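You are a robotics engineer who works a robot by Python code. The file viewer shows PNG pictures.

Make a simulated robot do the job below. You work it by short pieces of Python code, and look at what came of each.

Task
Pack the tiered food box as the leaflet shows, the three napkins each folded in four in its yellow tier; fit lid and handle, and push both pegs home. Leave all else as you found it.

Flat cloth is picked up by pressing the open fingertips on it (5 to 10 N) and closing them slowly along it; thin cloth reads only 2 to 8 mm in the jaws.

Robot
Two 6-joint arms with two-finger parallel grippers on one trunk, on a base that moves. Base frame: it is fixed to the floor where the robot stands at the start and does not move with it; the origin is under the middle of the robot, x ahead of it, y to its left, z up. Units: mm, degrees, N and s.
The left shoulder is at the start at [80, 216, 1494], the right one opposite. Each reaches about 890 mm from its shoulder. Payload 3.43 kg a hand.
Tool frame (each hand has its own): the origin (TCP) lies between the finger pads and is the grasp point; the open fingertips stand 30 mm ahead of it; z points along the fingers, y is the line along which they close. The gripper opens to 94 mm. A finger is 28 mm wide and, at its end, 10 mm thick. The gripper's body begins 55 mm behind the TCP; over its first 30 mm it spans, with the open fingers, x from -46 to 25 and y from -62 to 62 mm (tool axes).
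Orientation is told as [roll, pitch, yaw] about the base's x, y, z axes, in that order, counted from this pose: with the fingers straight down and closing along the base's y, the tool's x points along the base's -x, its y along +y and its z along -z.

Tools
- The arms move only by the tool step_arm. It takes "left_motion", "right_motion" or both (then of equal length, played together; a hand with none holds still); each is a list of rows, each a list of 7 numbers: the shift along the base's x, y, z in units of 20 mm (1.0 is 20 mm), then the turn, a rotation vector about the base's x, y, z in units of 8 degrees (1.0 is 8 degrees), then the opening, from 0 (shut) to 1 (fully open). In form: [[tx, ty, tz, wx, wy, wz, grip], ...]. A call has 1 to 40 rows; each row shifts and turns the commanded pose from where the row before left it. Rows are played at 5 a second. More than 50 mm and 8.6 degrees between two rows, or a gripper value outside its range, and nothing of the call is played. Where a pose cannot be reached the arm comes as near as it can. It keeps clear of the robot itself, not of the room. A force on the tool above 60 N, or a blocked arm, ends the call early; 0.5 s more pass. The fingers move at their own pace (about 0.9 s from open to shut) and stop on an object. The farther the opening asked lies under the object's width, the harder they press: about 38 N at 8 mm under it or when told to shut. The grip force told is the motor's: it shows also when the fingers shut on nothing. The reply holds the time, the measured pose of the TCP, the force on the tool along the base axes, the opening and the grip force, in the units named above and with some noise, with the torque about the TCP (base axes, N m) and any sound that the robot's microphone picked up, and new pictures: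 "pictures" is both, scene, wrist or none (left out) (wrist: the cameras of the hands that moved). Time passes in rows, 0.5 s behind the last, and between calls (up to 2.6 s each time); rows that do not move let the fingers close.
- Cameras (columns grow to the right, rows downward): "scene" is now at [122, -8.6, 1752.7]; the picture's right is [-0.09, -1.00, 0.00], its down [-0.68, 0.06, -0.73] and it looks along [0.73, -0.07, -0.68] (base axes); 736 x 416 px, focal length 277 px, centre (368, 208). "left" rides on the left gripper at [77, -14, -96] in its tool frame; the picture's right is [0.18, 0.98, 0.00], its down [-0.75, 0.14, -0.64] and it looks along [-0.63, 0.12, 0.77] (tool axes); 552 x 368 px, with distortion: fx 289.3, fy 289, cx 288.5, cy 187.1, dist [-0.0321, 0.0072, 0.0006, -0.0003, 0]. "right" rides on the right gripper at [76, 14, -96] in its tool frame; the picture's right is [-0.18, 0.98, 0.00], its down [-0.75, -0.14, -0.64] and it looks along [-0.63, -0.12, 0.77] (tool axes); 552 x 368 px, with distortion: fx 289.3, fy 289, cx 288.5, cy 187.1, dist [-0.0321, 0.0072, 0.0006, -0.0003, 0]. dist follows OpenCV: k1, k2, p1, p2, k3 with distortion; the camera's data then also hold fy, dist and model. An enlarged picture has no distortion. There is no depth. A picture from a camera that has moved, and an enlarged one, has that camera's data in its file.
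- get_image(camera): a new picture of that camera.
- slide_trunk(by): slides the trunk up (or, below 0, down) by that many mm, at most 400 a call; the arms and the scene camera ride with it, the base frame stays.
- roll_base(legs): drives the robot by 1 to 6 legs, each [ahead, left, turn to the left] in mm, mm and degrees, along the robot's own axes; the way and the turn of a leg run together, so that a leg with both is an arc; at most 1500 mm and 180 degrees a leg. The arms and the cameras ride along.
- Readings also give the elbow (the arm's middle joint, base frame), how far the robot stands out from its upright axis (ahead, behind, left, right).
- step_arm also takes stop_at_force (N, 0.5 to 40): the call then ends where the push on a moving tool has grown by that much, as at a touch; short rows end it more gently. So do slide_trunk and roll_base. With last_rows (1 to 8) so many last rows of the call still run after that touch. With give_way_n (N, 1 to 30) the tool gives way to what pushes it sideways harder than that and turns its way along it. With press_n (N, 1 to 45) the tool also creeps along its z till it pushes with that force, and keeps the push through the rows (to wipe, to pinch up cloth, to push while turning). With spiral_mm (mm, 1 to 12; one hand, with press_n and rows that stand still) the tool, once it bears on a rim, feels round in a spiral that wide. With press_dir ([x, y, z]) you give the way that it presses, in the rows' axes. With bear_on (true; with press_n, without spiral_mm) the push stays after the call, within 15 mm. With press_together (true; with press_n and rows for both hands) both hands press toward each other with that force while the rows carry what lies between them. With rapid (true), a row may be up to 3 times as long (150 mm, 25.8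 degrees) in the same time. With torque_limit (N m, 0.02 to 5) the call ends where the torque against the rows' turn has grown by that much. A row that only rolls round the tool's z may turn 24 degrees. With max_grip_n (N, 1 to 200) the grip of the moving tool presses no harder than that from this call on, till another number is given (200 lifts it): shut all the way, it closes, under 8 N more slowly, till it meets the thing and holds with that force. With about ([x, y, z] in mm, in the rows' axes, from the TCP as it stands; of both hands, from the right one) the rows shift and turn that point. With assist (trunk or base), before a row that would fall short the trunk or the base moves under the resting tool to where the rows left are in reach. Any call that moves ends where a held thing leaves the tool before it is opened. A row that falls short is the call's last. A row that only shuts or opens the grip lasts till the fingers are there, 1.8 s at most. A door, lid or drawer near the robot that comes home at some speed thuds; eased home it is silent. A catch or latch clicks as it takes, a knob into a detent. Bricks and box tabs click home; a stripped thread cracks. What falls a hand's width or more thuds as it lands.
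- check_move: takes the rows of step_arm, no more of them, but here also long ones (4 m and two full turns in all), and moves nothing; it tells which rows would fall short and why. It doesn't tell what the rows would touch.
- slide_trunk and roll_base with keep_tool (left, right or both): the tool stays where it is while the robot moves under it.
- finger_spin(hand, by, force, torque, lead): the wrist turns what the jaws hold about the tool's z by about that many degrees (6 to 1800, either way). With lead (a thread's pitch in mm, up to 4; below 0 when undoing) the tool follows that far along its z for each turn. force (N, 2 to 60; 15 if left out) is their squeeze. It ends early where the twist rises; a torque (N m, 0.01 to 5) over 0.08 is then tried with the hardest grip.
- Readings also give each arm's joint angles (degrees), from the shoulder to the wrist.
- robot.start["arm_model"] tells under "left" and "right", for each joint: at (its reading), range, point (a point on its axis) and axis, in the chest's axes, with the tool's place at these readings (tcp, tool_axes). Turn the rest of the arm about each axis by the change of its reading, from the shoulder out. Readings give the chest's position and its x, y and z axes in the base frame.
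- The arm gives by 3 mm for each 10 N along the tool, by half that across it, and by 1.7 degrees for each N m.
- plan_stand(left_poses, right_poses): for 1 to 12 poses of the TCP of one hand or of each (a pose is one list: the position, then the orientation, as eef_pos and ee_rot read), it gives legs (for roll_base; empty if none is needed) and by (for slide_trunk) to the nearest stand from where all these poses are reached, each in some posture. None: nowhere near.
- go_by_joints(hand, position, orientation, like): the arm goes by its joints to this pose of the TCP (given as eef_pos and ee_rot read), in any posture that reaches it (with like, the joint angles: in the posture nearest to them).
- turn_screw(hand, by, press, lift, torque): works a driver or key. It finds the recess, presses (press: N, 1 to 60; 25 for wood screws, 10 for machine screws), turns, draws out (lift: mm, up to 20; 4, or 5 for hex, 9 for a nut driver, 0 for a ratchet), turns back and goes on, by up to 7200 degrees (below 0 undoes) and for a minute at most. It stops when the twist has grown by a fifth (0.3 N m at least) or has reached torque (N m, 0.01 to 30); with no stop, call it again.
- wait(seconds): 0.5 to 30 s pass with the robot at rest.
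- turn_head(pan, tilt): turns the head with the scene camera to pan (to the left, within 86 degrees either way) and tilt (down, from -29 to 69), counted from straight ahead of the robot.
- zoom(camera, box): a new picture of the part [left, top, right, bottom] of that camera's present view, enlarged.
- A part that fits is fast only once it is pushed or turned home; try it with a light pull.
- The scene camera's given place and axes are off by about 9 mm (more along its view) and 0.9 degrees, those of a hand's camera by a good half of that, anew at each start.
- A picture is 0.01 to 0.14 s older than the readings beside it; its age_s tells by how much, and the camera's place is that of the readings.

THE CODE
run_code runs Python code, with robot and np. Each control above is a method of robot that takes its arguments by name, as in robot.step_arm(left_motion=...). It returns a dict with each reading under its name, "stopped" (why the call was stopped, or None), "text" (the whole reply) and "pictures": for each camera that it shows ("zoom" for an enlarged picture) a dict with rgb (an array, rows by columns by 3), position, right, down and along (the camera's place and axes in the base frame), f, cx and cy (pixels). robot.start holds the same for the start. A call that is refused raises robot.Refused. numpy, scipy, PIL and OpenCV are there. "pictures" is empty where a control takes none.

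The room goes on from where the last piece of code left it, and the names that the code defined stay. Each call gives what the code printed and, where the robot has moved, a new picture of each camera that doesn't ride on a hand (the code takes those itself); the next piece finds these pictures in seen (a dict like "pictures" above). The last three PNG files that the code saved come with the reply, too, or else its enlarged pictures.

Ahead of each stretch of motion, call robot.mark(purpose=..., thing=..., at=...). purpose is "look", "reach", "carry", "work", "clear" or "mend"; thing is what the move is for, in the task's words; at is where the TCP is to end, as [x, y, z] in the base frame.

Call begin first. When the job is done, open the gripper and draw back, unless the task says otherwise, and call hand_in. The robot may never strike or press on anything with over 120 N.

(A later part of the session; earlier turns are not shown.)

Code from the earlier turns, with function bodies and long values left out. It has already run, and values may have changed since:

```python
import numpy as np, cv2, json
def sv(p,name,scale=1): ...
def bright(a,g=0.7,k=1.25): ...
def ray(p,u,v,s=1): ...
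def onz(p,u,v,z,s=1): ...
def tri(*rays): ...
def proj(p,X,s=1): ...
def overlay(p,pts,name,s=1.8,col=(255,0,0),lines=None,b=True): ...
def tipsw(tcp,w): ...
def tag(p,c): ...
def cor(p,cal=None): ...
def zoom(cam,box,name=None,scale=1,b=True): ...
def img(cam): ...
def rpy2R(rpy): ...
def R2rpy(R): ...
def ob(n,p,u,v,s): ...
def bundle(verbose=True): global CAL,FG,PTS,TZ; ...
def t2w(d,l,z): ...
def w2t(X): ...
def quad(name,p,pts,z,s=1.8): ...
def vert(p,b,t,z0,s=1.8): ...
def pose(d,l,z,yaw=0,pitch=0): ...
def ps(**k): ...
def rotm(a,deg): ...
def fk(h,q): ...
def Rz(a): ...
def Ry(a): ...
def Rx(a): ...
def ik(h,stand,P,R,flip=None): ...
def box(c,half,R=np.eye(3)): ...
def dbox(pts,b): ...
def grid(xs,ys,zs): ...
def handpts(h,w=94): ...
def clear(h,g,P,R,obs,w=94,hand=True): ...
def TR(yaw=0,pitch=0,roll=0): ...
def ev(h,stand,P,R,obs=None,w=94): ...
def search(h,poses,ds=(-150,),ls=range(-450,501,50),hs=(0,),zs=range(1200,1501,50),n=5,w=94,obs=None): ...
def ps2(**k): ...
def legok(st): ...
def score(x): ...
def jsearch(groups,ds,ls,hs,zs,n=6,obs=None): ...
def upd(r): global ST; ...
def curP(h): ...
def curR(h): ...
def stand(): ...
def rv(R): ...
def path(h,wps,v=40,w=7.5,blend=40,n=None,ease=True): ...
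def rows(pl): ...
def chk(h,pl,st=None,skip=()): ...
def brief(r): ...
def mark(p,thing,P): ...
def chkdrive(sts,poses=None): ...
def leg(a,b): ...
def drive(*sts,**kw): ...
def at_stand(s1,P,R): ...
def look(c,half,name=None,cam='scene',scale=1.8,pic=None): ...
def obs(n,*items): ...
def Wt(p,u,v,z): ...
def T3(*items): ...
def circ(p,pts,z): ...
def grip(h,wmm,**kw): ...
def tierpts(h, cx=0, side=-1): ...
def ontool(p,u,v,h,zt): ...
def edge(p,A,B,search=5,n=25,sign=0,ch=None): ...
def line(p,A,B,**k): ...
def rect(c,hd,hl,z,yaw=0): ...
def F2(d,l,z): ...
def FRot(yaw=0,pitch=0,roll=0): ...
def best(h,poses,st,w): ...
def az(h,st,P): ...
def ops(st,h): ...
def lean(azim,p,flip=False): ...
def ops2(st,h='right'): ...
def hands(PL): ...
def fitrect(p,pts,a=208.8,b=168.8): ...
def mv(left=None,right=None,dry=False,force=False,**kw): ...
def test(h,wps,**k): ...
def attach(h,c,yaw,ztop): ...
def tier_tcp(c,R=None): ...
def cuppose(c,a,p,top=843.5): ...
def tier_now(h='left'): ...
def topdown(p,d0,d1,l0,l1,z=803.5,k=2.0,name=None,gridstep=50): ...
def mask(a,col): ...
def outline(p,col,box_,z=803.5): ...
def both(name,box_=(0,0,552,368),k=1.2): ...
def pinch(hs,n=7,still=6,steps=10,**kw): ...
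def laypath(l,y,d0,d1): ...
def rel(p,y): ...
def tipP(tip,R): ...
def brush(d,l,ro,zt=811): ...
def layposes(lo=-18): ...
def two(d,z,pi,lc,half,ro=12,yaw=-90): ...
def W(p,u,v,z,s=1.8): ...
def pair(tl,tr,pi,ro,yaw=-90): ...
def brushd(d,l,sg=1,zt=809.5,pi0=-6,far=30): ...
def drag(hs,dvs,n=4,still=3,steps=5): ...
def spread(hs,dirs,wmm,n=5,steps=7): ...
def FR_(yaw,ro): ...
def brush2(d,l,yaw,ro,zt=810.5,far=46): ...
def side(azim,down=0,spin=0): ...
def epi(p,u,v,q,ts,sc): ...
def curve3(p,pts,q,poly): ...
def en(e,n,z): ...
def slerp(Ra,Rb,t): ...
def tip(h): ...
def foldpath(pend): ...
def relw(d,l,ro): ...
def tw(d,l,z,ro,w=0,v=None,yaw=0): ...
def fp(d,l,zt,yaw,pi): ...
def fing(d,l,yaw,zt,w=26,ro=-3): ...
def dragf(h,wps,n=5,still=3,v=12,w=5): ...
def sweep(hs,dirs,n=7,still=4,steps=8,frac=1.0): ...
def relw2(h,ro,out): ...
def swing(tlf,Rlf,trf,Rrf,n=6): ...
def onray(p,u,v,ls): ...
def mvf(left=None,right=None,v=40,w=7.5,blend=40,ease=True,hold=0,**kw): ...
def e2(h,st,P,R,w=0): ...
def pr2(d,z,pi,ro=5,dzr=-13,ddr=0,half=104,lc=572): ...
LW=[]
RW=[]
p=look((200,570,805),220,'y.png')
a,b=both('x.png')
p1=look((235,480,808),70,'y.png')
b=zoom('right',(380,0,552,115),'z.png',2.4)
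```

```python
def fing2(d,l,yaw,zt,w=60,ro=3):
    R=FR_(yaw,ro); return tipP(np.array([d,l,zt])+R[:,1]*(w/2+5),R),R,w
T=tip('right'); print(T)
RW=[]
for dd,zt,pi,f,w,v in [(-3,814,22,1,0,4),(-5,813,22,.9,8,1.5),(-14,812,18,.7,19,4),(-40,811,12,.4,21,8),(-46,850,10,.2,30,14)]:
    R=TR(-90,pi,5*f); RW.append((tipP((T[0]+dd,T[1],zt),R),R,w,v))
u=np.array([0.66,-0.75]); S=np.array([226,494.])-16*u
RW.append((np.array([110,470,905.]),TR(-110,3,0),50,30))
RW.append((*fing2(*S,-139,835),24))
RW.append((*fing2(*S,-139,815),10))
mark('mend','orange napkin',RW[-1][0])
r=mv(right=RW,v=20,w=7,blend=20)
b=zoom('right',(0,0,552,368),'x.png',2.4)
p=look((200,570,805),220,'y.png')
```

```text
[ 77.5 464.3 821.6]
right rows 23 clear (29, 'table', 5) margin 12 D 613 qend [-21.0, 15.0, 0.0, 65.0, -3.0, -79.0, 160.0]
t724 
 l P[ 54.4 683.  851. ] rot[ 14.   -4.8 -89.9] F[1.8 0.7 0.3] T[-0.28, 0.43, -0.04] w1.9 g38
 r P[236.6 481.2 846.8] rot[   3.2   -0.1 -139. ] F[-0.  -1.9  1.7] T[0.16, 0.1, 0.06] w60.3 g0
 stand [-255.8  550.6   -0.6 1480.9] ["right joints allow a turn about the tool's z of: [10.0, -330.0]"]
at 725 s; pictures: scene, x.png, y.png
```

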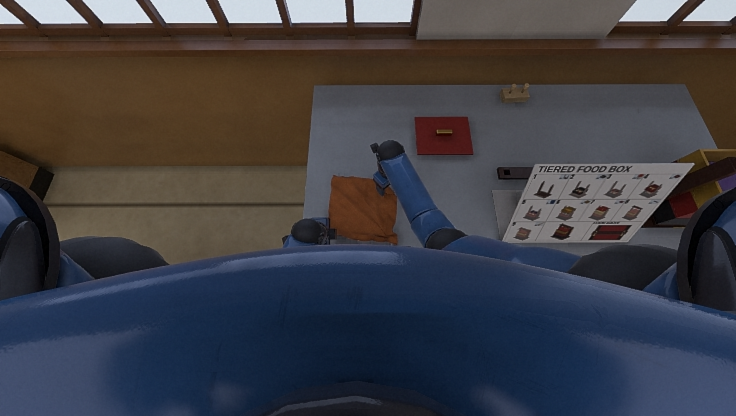

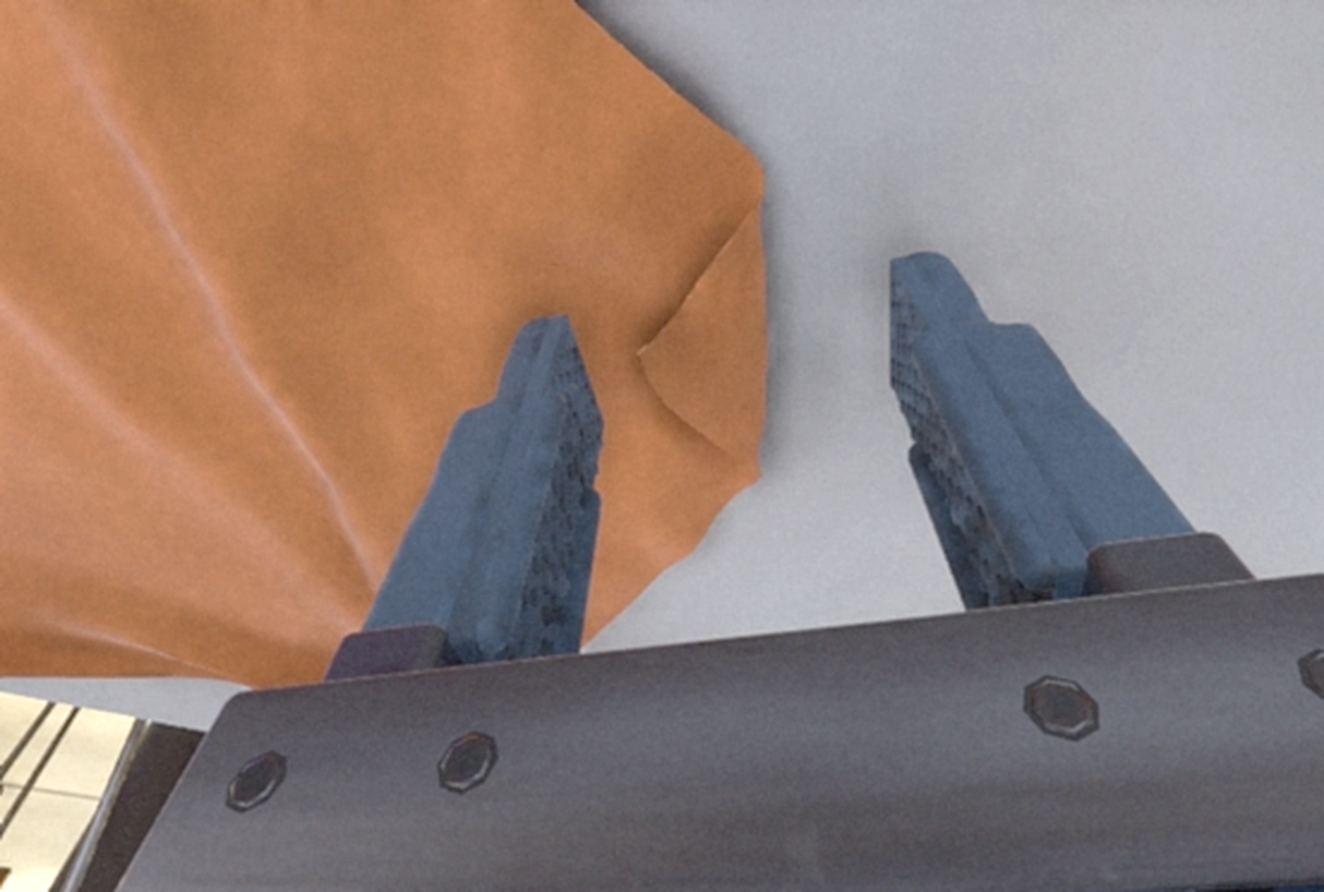

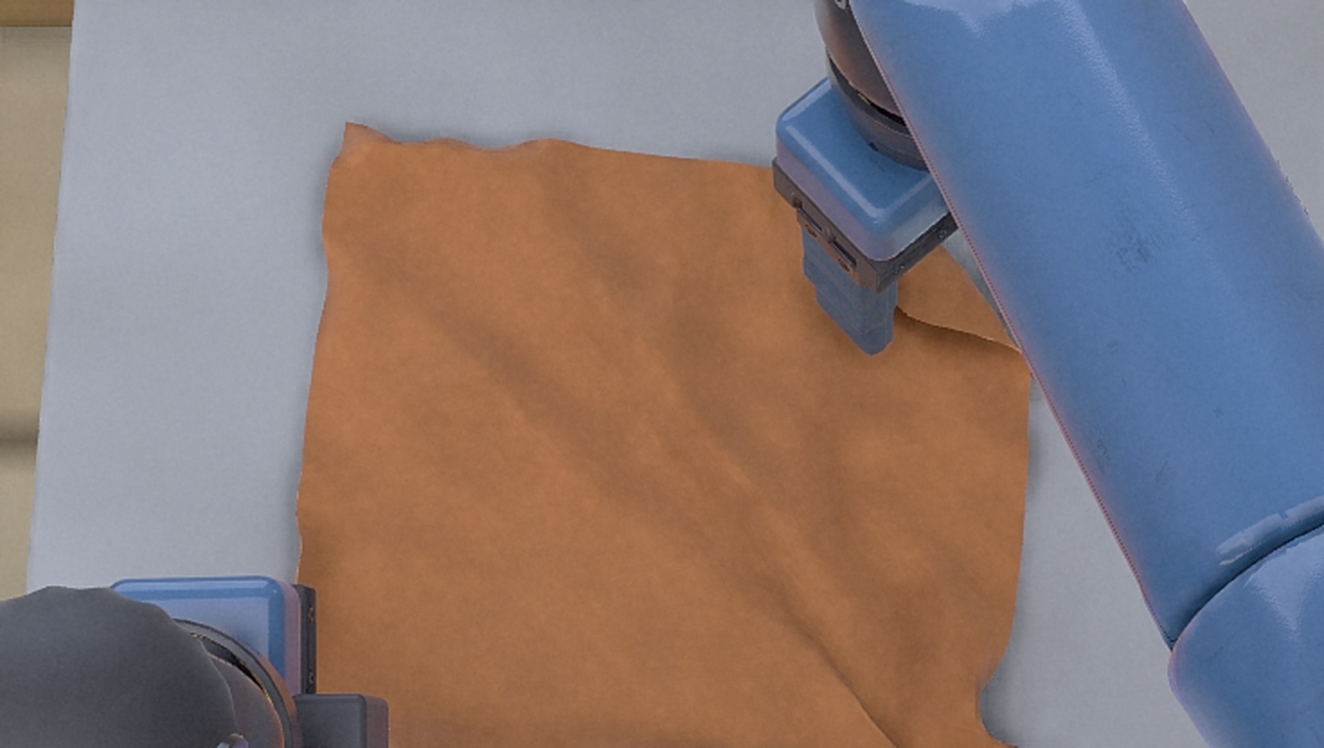

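```python
S2=S+np.array([-0.75,-0.66])*2
RW=[(*fing2(*S2,-139,803.7),5),(*fing2(*(S2+u*45),-139,803.7),7)]
mark('mend','orange napkin',RW[-1][0])
r=mv(right=RW,v=7,blend=3,quiet=True)
b=zoom('right',(100,40,452,275),'x.png',2.4)
```

```text
t727 
 l P[ 54.5 683.  851. ] rot[ 14.   -4.8 -89.9] F[1.9 0.7 0.3] T[-0.28, 0.43, -0.04] w1.9 g37
 r P[266.1 445.3 834.9] rot[   2.8    0.1 -139.3] F[0.4 2.3 0.6] T[-0.37, 0.08, -0.03] w60.3 g0
 stand [-255.7  550.6   -0.6 1480.9] ["right joints allow a turn about the tool's z of: [10.0, -320.0]"]
at 727 s; pictures: scene, x.png
```

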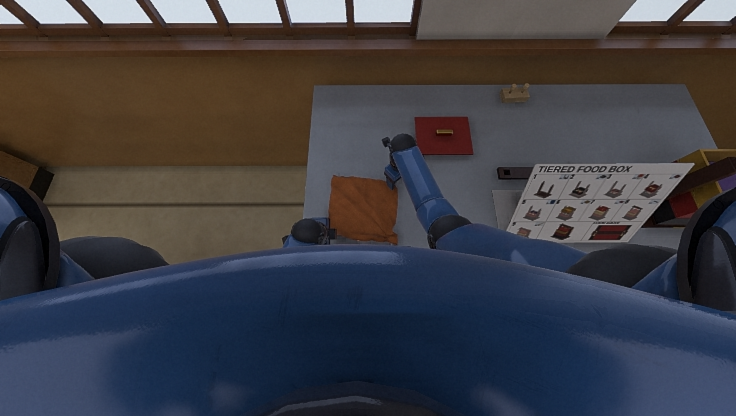

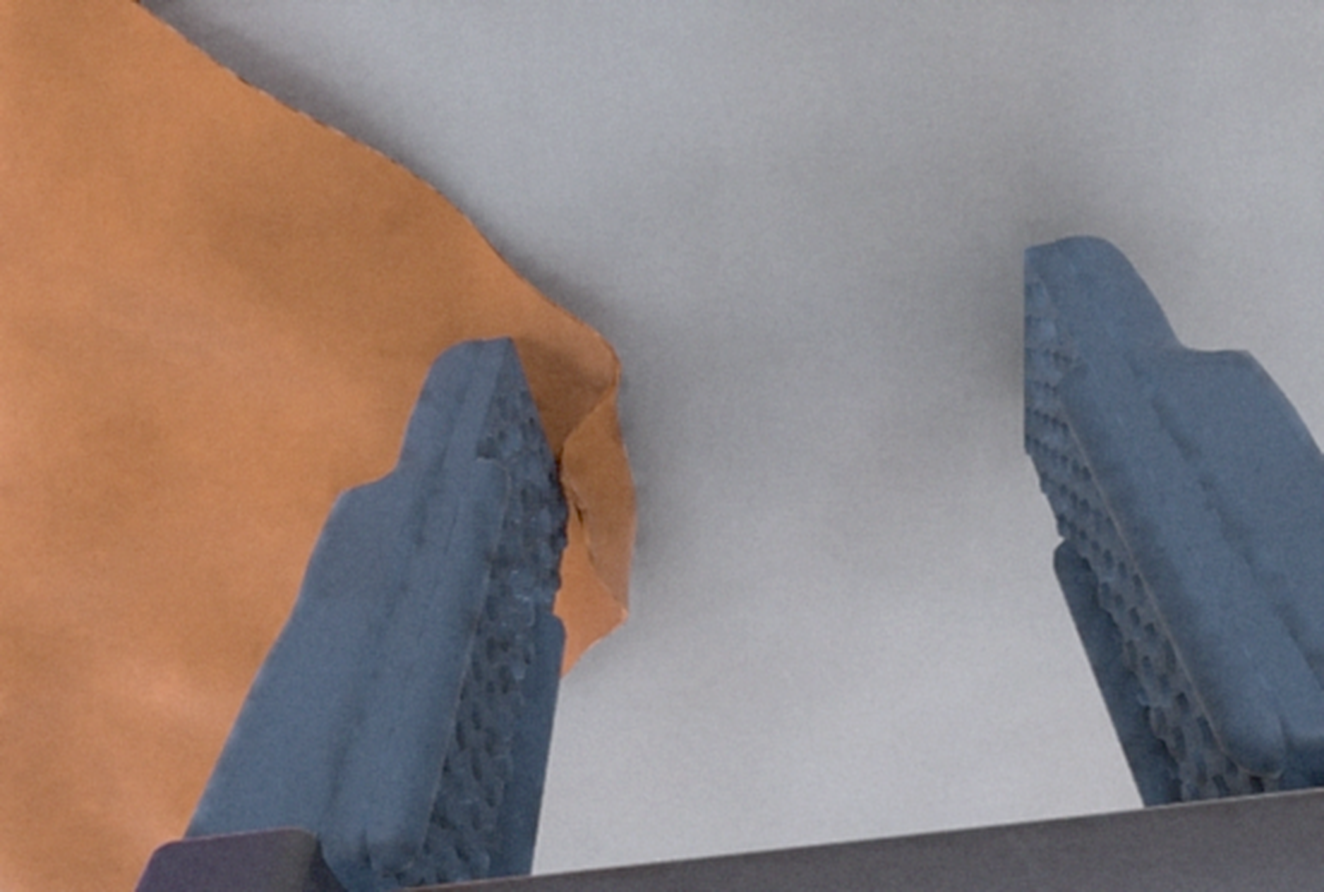

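```python
RW=[(*fing2(*(S2+u*65),-139,803.2),6),(*fing2(*(S2+u*90),-139,803.2),7),(*fing2(*(S2+u*96),-139,825),10)]
mark('mend','orange napkin',RW[-1][0])
r=mv(right=RW,v=7,blend=4,quiet=True)
b=zoom('right',(0,0,552,368),'x.png',2.4)
p=look((160,570,805),220); _=topdown(p,20,330,400,740,name='y.png',k=3,z=805)
```

```text
t730 
 l P[ 54.4 682.9 851. ] rot[ 14.   -4.8 -89.9] F[1.8 0.7 0.4] T[-0.28, 0.43, -0.03] w1.9 g38
 r P[298.7 407.7 857.1] rot[   3.    -0.2 -139. ] F[-0.6 -0.2 -1.6] T[-0.16, 0.02, -0.08] w60.3 g0
 stand [-255.7  550.5   -0.6 1480.9] ["right joints allow a turn about the tool's z of: [20.0, -320.0]"]
at 730 s; pictures: scene, x.png, y.png
```

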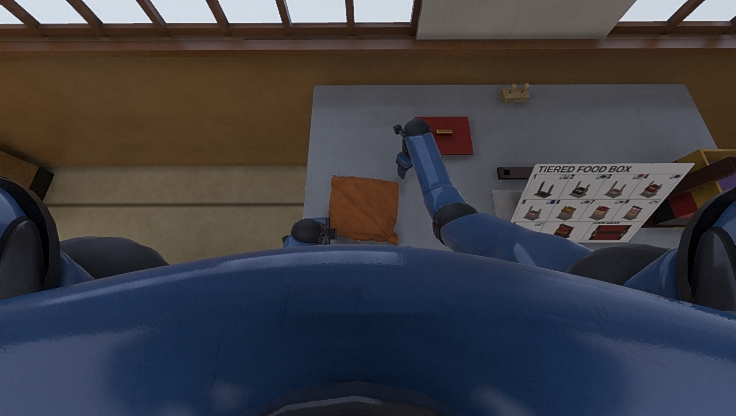

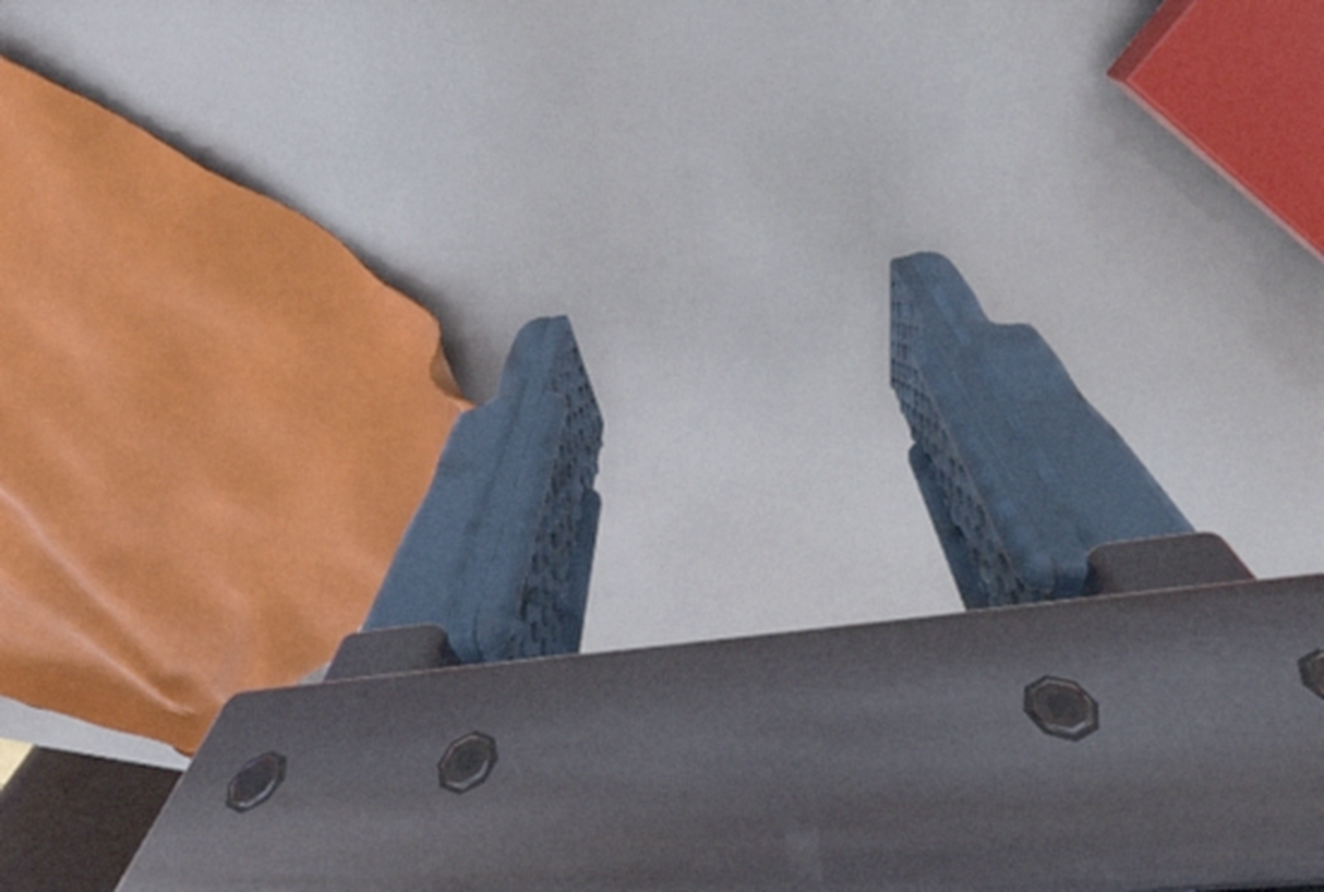

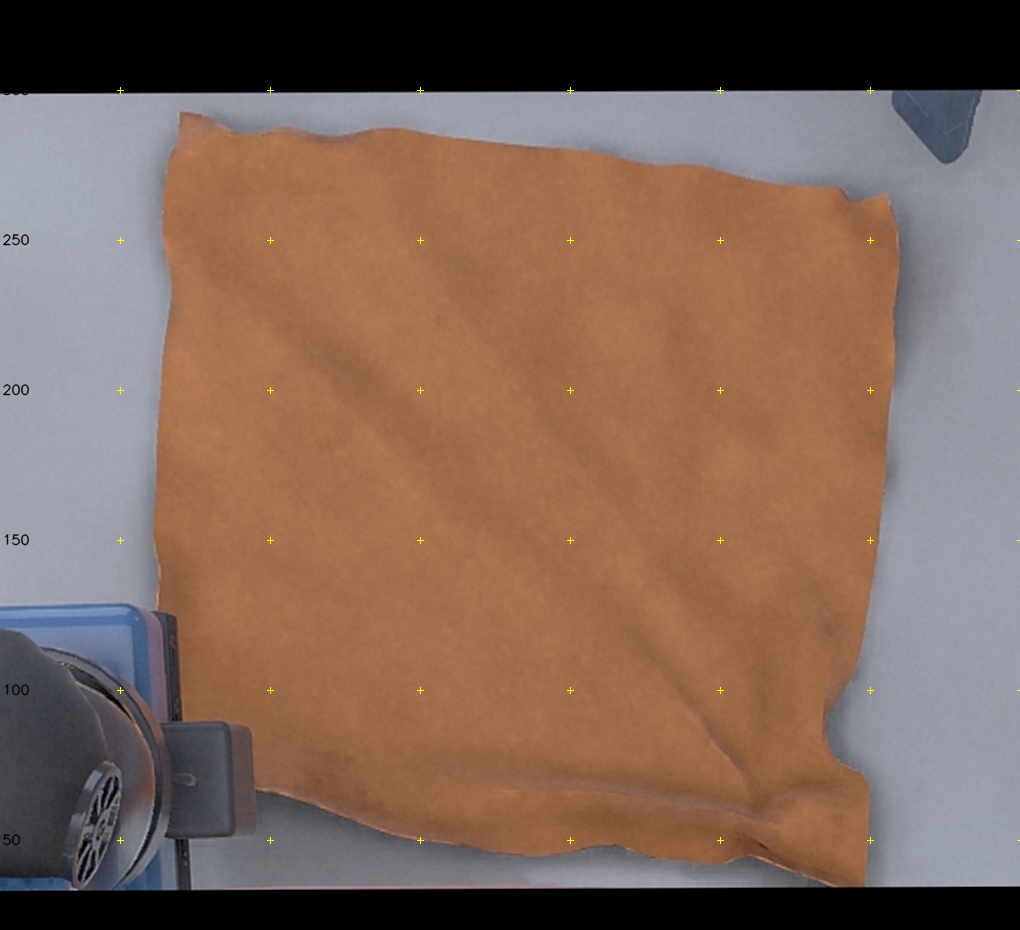

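```python
R=FR_(-92,1.4)
RW=[(np.array([200,430,885.]),TR(-120,0,0),50,30),(np.array([60,462,880.]),R,36,30),(np.array([36,464,862.]),R,36,14)]
mark('reach','orange napkin',RW[-1][0])
r=mv(right=RW,v=30,w=7,blend=30)
b=zoom('right',(100,0,460,240),'x.png',2.4)
p=look((70,490,805),100,'z.png'); _=topdown(b,0,130,410,540,name='y.png',k=6,z=805,gridstep=25)
```

```text
right rows 12 clear (52, 'table', 0) margin 23 D 635 qend [-33.0, -17.0, 0.0, 103.0, -1.0, -85.0, 124.0]
t733 
 l P[ 54.3 682.9 851.1] rot[ 14.   -4.8 -89.9] F[2.1 1.3 0.1] T[-0.38, 0.46, -0.05] w1.9 g38
 r P[ 36.5 464.  862.2] rot[  1.5  -0.1 -92.4] F[-0.2  0.2  1.3] T[0.02, -0.06, -0.09] w37.0 g0
 stand [-256.   550.5   -0.6 1480.9] ["right joints allow a turn about the tool's z of: [40.0, -290.0]"]
at 733 s; pictures: scene, x.png, z.png, y.png
```

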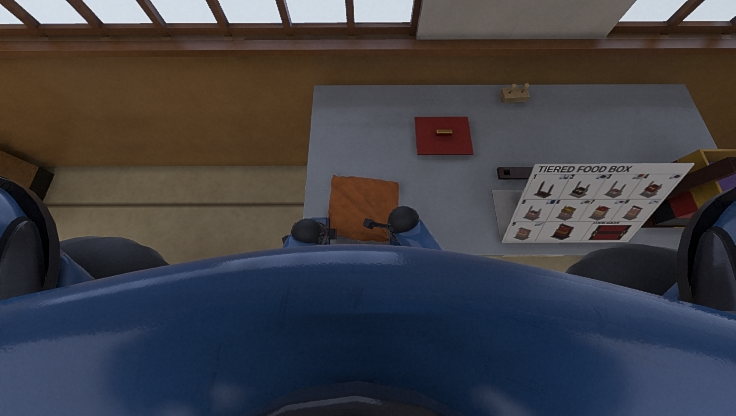

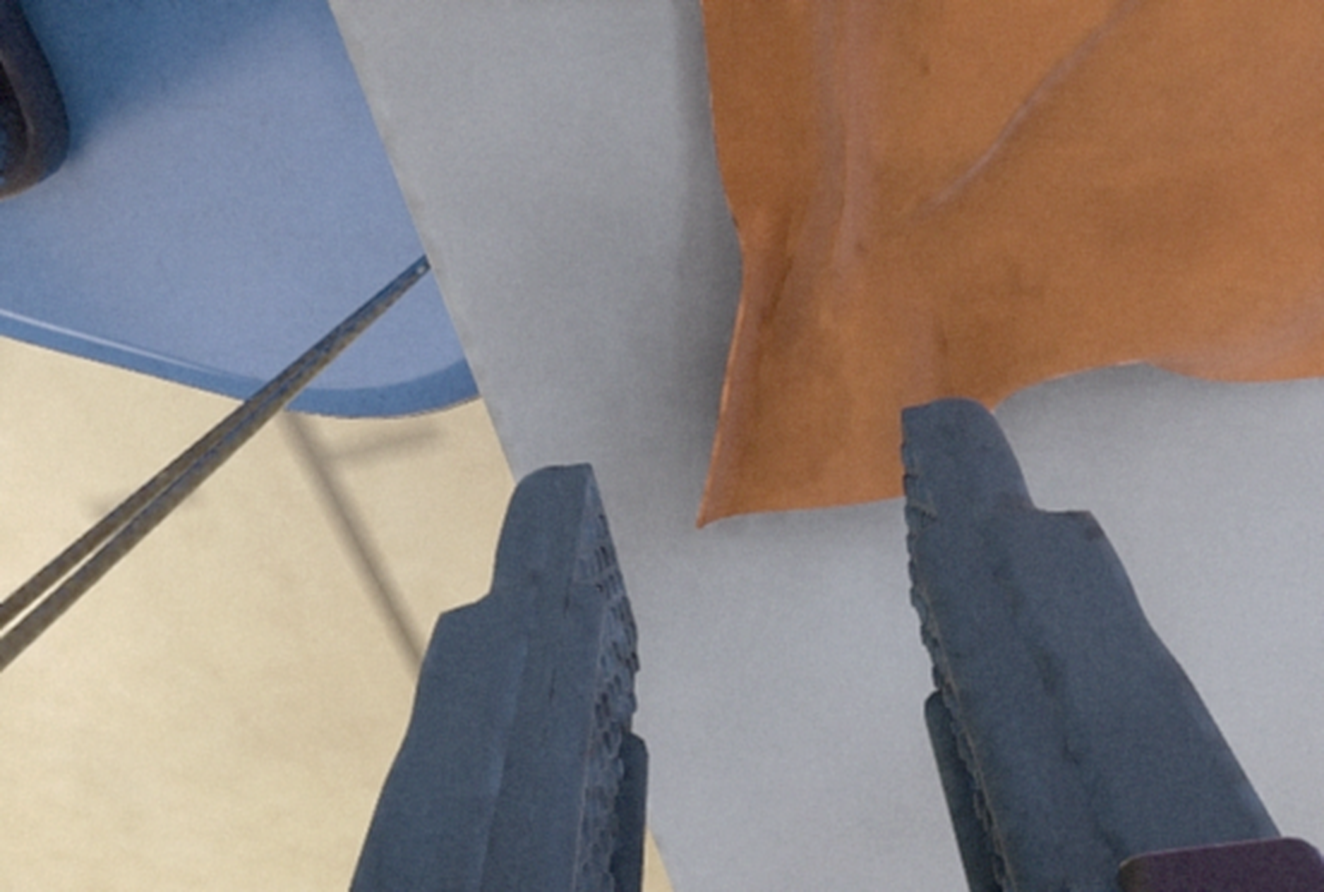

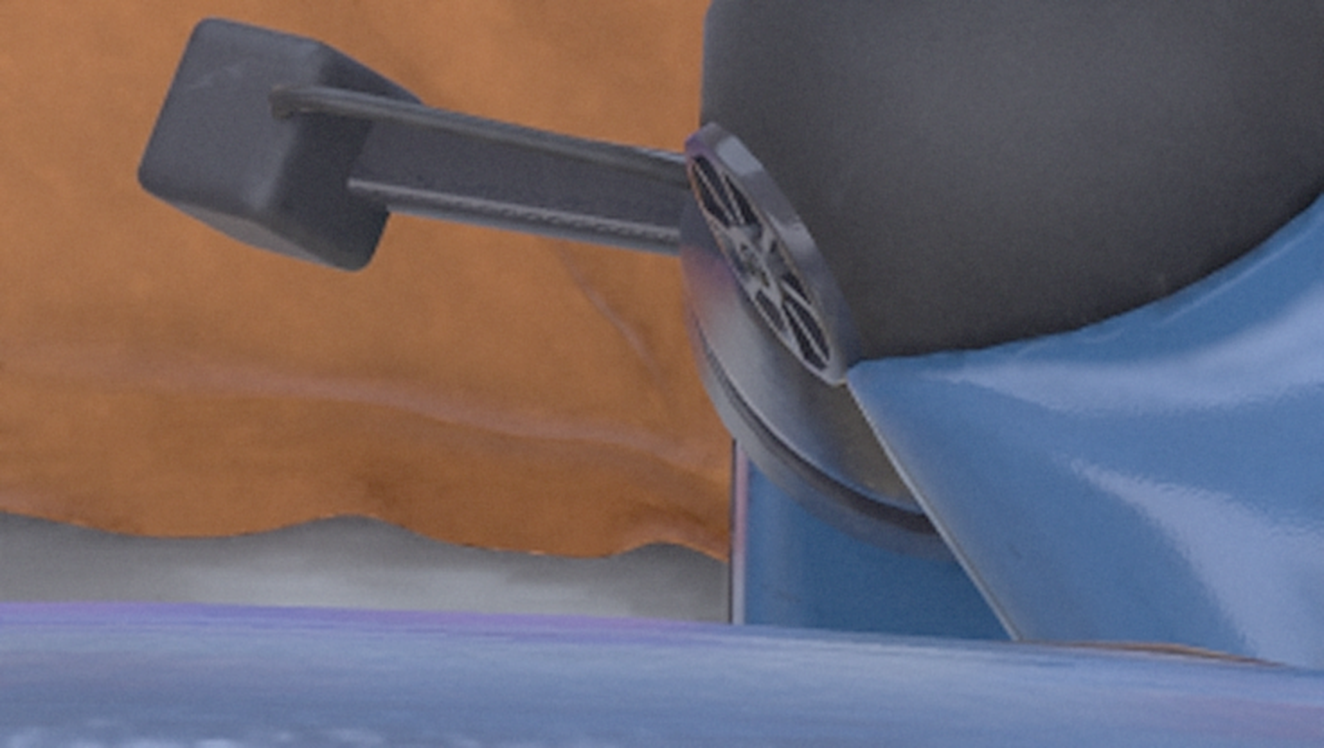

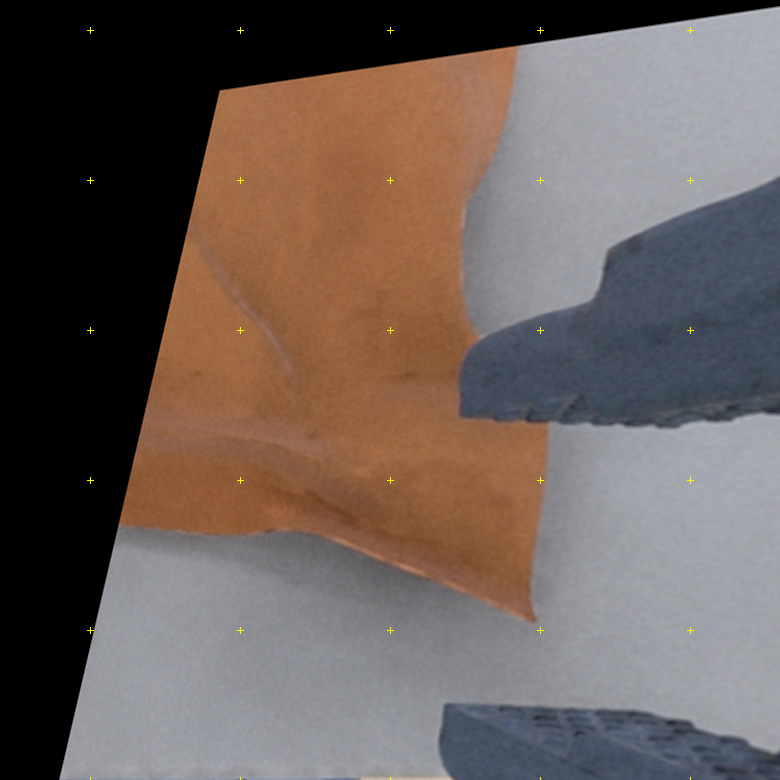

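```python
yaw=-98; R=FR_(yaw,1.4); ey=R[:,1]*[1,1,0]
P=np.array([49,463,833.8])-ey*18
mark('reach','orange napkin',P)
r=mv(right=[(P+[0,0,12],R,36,8),(P,R,36,4)],v=8,w=6,quiet=True)
b=zoom('right',(100,0,460,240),'x.png',2.4)
mark('work','orange napkin',P+ey*17)
r=sweep(['right'],[tuple(ey[:2])])
b=zoom('right',(100,0,460,240),'y.png',2.4)
```

```text
t734 
 l P[ 54.3 682.9 851. ] rot[ 14.   -4.8 -89.9] F[1.9 1.1 0.1] T[-0.36, 0.43, -0.05] w1.9 g38
 r P[ 31.5 465.8 833. ] rot[  1.4   0.4 -97.6] F[ 0.5 -0.6  1.6] T[-0.22, 0.13, 0.27] w37.0 g0
 stand [-255.9  550.5   -0.6 1480.9] ["right joints allow a turn about the tool's z of: [40.0, -300.0]"]
t738 
 l P[ 54.  683.1 851.1] rot[ 14.   -4.8 -89.9] F[ 1.6  1.4 -0.4] T[-0.37, 0.4, -0.04] w1.9 g38
 r P[ 49.  464.3 833.5] rot[  1.8   0.5 -97.7] F[-0.3  0.3  8.6] T[-0.1, -0.11, 0.11] w1.9 g38
 stand [-256.5  550.7   -0.6 1481. ] ["right joints allow a turn about the tool's z of: [40.0, -300.0]"]
at 738 s; pictures: scene, x.png, y.png
```

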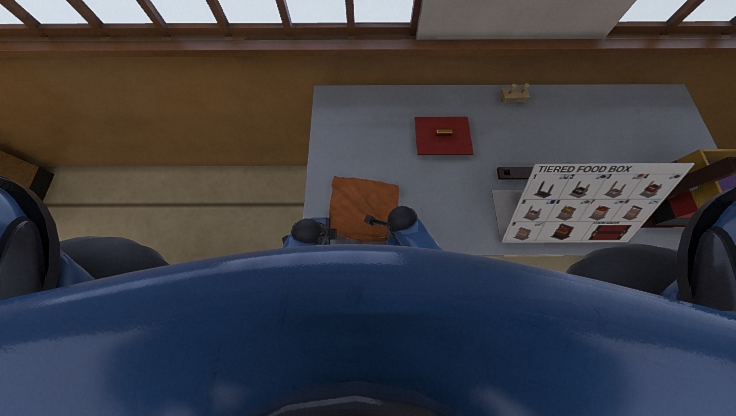

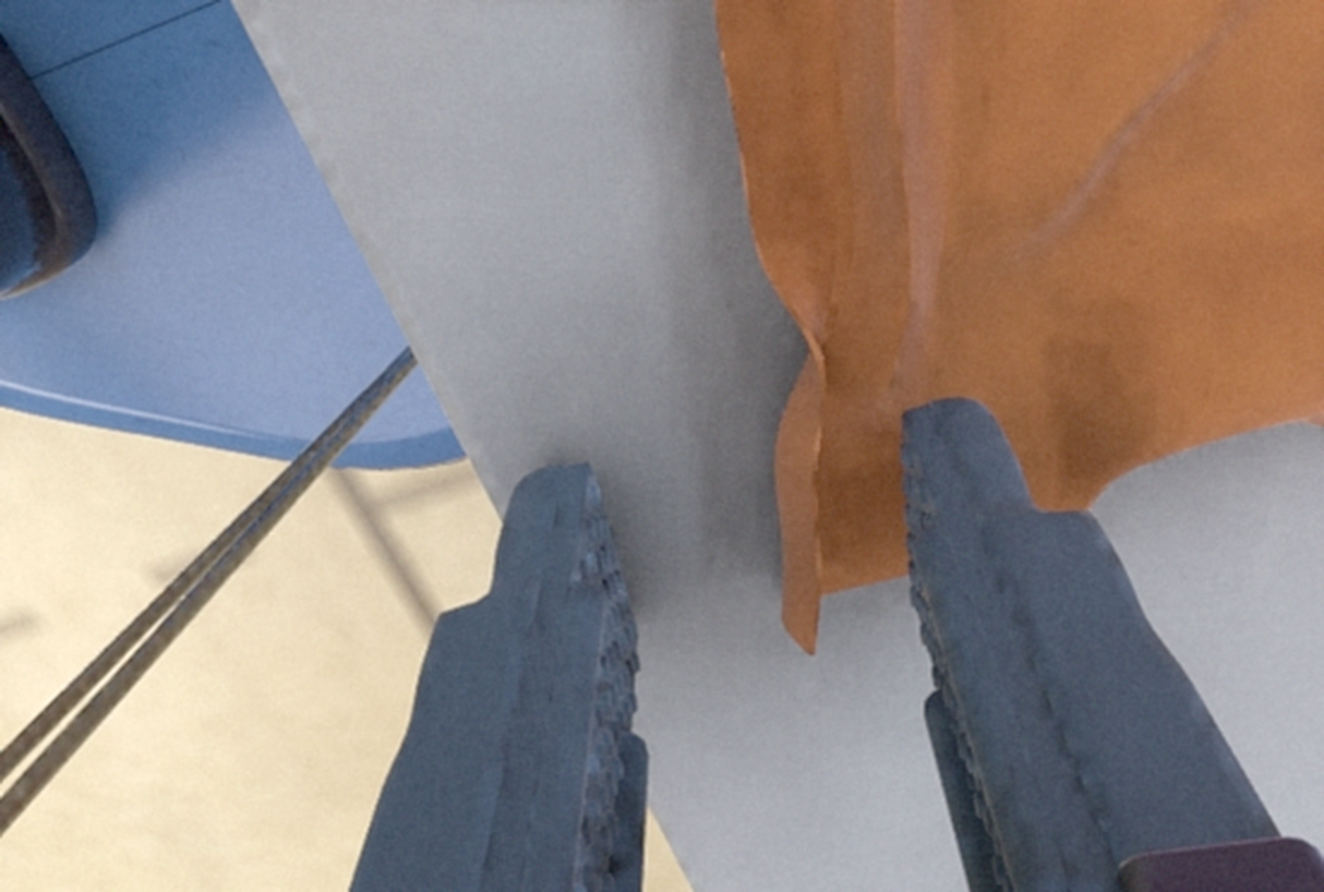

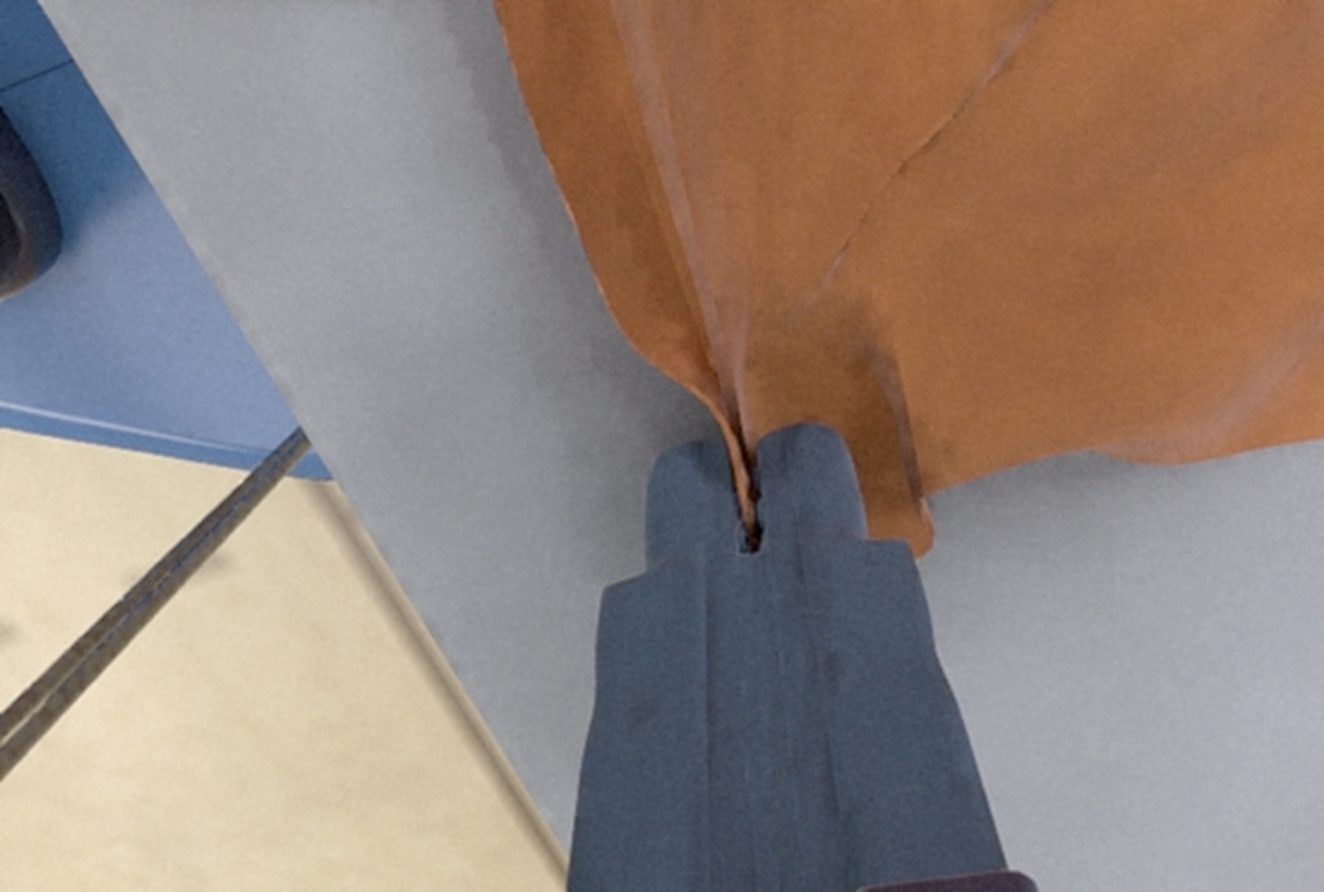

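```python
nn=np.array([0.994,-0.11,0]); TLf=np.array([270.8,672.9,0]); TRf=np.array([246.5,458,0])
def fpair(s,z,pi,ro,out=0):
    Rl=Rz(-6)@TR(-90,pi,-ro); Rr=Rz(-6)@TR(-90,pi,ro); e=np.array([0.11,0.994,0])*out
    return (tipP(TLf+nn*s+e+[0,0,z],Rl),Rl),(tipP(TRf+nn*s-e+[0,0,z],Rr),Rr)
LW=[];RW=[]
for s,z,pi,ro in [(-192,845,10,3),(-158,888,5,3),(-112,915,0,3)]:
    l_,r_=fpair(s,z,pi,ro); LW.append((*l_,0)); RW.append((*r_,0))
print([np.round(x[0]) for x in LW],[np.round(x[0]) for x in RW])
mark('work','orange napkin',LW[-1][0])
r=mv(left=LW,right=RW,v=13,w=6,blend=25,quiet=True)
a,b=both('x.png'); p=look((200,570,805),220); _=topdown(p,60,330,400,740,name='y.png',k=3,z=805)
```

```text
[array([ 75., 696., 875.]), array([111., 692., 918.]), array([160., 687., 945.])] [array([ 50., 478., 875.]), array([ 87., 474., 918.]), array([135., 469., 945.])]
t741 
 l P[159.8 686.8 944.6] rot[  0.1  -3.2 -95.6] F[-0.5 -0.8  0.4] T[0.08, 0.01, -0.16] w1.9 g38
 r P[133.8 467.8 941.1] rot[ -0.3   2.5 -96. ] F[-1.1 -0.2  0.3] T[-0.26, -0.16, 0.05] w1.9 g39
 stand [-255.5  550.4   -0.6 1480.9] ["left joints allow a turn about the tool's z of: [80.0, -250.0]", "right joints allow a turn about the tool's z of: [50.0, -290.0]"]
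at 742 s; pictures: scene, x.png, y.png
```

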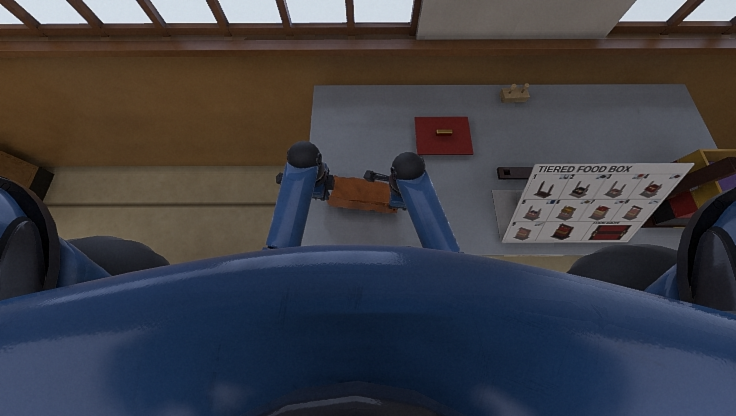

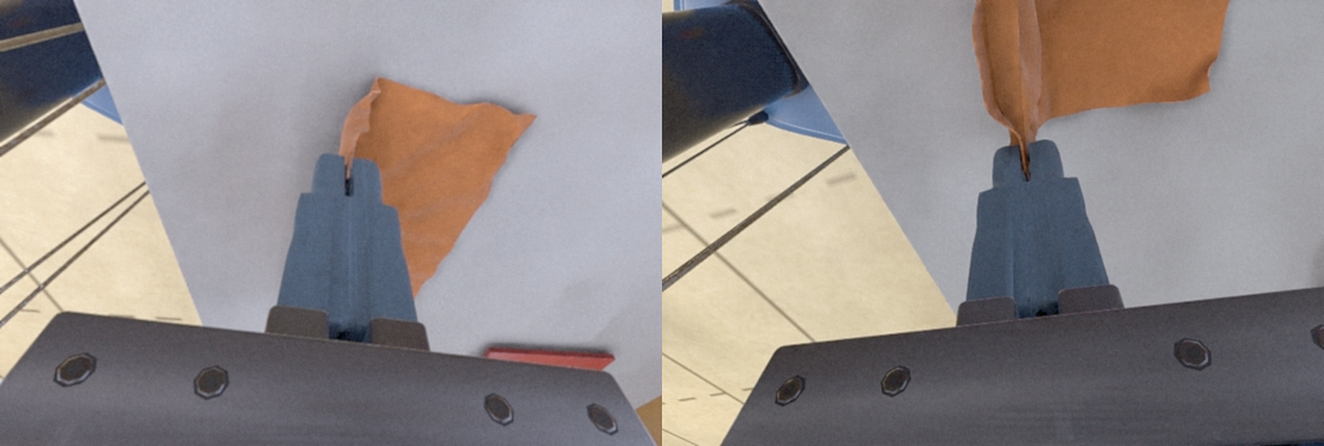

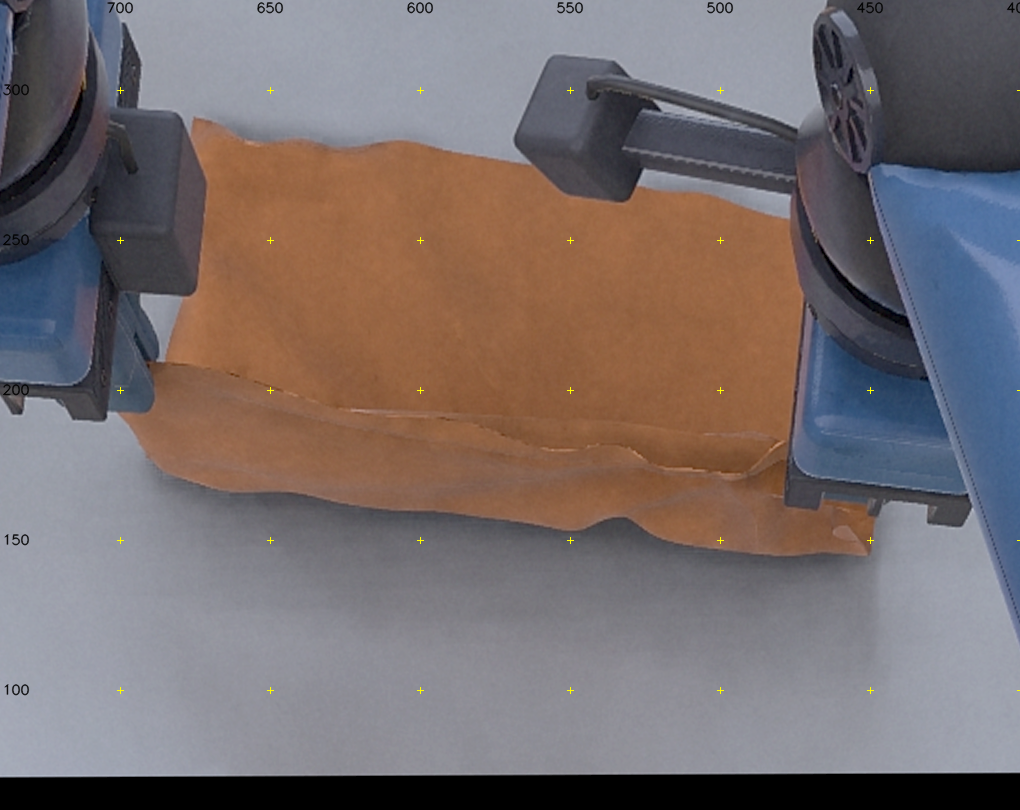

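```python
print(Wt(a,537*2,116*2,806),Wt(b,(1208-662)*2,94*2,806),Wt(b,(1140-662)*2,104*2,806),Wt(a,480*2,103*2,806))
```

```text
[290.8 678.  806. ] [248.8 437.5 806. ] [206.2 443.3 806. ] [249.  683.2 806. ]
at 742 s; pictures: none, as the robot has not moved
```

```python
nn=np.array([0.988,-0.152,0]); TLf=np.array([269.4,667.5,0]); TRf=np.array([234.2,452.7,0]); YW=-8.7
def fpair(s,z,pi,ro,out=0):
    Rl=Rz(YW)@TR(-90,pi,-ro); Rr=Rz(YW)@TR(-90,pi,ro); e=np.array([0.152,0.988,0])*out
    return (tipP(TLf+nn*s+e+[0,0,z],Rl),Rl),(tipP(TRf+nn*s-e+[0,0,z],Rr),Rr)
LW=[];RW=[]
for s,z,pi,ro in [(-69,900,-4,4),(-29,872,-7,6),(-3,838,-11,8),(0,813,-12,8)]:
    l_,r_=fpair(s,z,pi,ro); LW.append((*l_,0)); RW.append((*r_,0))
LW[-1]=(*LW[-1],7); RW[-1]=(*RW[-1],7)
mark('work','orange napkin',LW[-1][0])
r=mv(left=LW,right=RW,v=13,w=6,blend=20)
a,b=both('x.png'); p=look((200,570,805),220); _=topdown(p,60,330,400,740,name='y.png',k=3,z=805)
```

```text
left rows 16 clear (34, 'table', 16) margin 13 D 667 qend [-8.0, 31.0, 0.0, 38.0, 8.0, -81.0, -93.0]
right rows 16 clear (34, 'table', 16) margin 14 D 639 qend [-11.0, 21.0, 0.0, 55.0, 11.0, -85.0, 106.0]
t745 
 l P[276.6 670.2 843. ] rot[-11.9  -7.7 -98.7] F[ 1.7 -0.7 -0.1] T[-0.09, 0.32, -0.1] w1.5 g38
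 r P[240.4 447.8 842.2] rot[-11.9   8.3 -98.8] F[-1.1 -0.1  2. ] T[-0.19, -0.27, 0.1] w1.9 g38
 stand [-255.8  550.4   -0.6 1481. ] ["left joints allow a turn about the tool's z of: [70.0, -260.0]", "right joints allow a turn about the tool's z of: [60.0, -270.0]"]
at 745 s; pictures: scene, x.png, y.png
```

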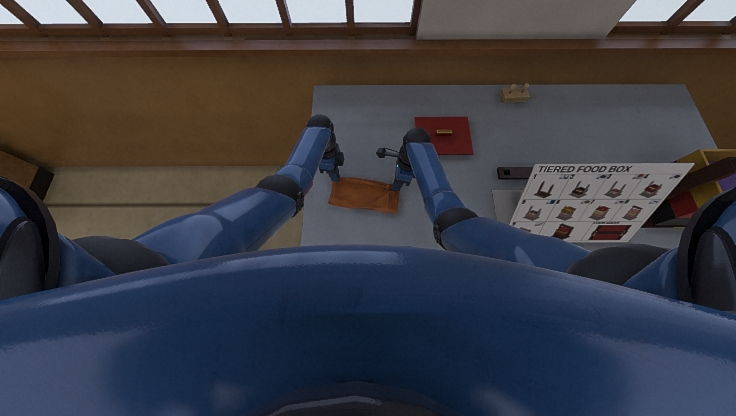

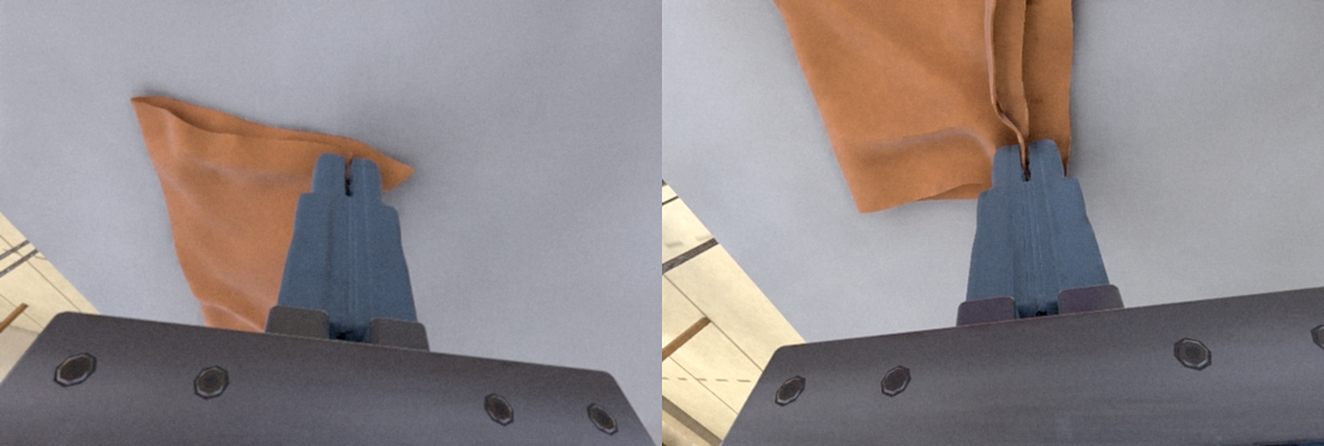

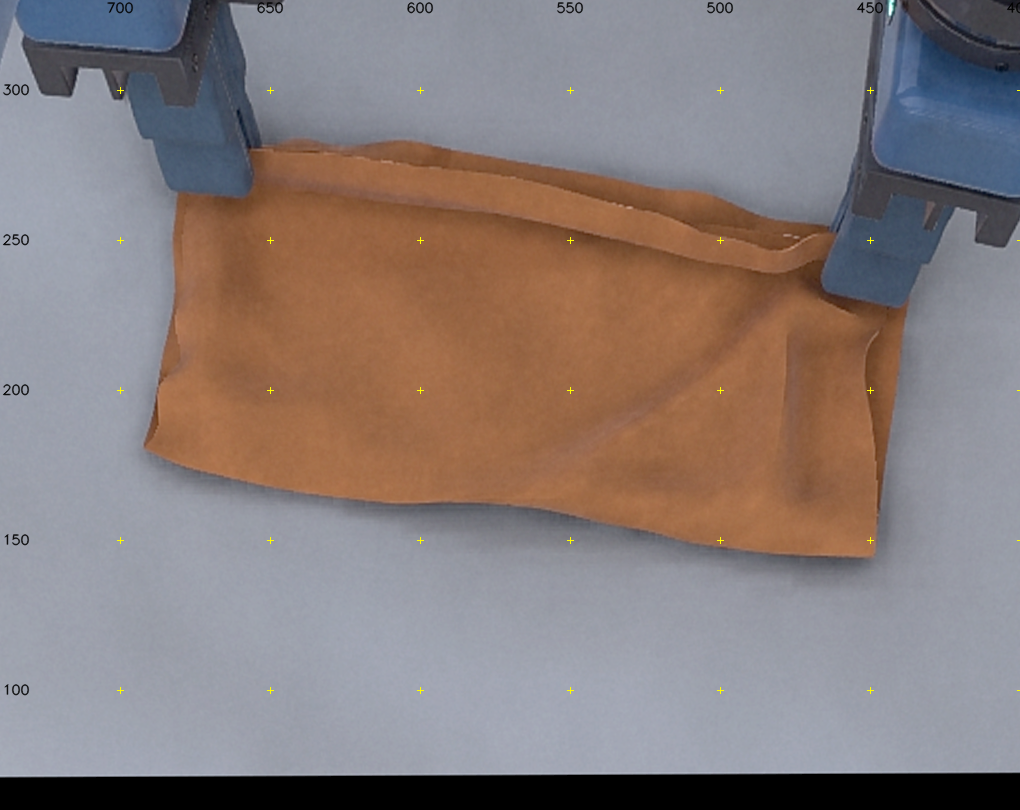

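```python
LW=[];RW=[]
for dd,zt,pi,f,w,v in [(3,813,-11,.95,8,1.5),(11,812,-7,.7,19,4),(30,811,-2,.4,21,7),(36,850,0,.2,30,14)]:
    l_,r_=fpair(dd,zt,pi,8*f,out=1.5); LW.append((*l_,w,v)); RW.append((*r_,w,v))
mark('clear','orange napkin',LW[-1][0])
r=mv(left=LW,right=RW,v=13,w=6,blend=8)
a,b=both('x.png'); p=look((200,570,805),220); _=topdown(p,60,330,400,740,name='y.png',k=3,z=805)
```

```text
left rows 10 clear (34, 'table', 2) margin 33 D 667 qend [-11.0, 24.0, 0.0, 59.0, 2.0, -82.0, -88.0]
right rows 10 clear (34, 'table', 0) margin 30 D 639 qend [-14.0, 18.0, 0.0, 68.0, 1.0, -85.0, 112.0]
t748 
 l P[304.8 664.3 880. ] rot[ -0.3  -1.6 -98.9] F[ 1.2  0.4 -0.9] T[-0.0, 0.28, -0.15] w30.3 g0
 r P[268.7 444.8 879.9] rot[  0.    1.5 -98.8] F[ 0.  -0.4 -0.7] T[-0.01, -0.07, -0.03] w28.9 g0
 stand [-255.9  550.5   -0.6 1480.9] ["left joints allow a turn about the tool's z of: [80.0, -260.0]", "right joints allow a turn about the tool's z of: [60.0, -280.0]"]
at 748 s; pictures: scene, x.png, y.png
```

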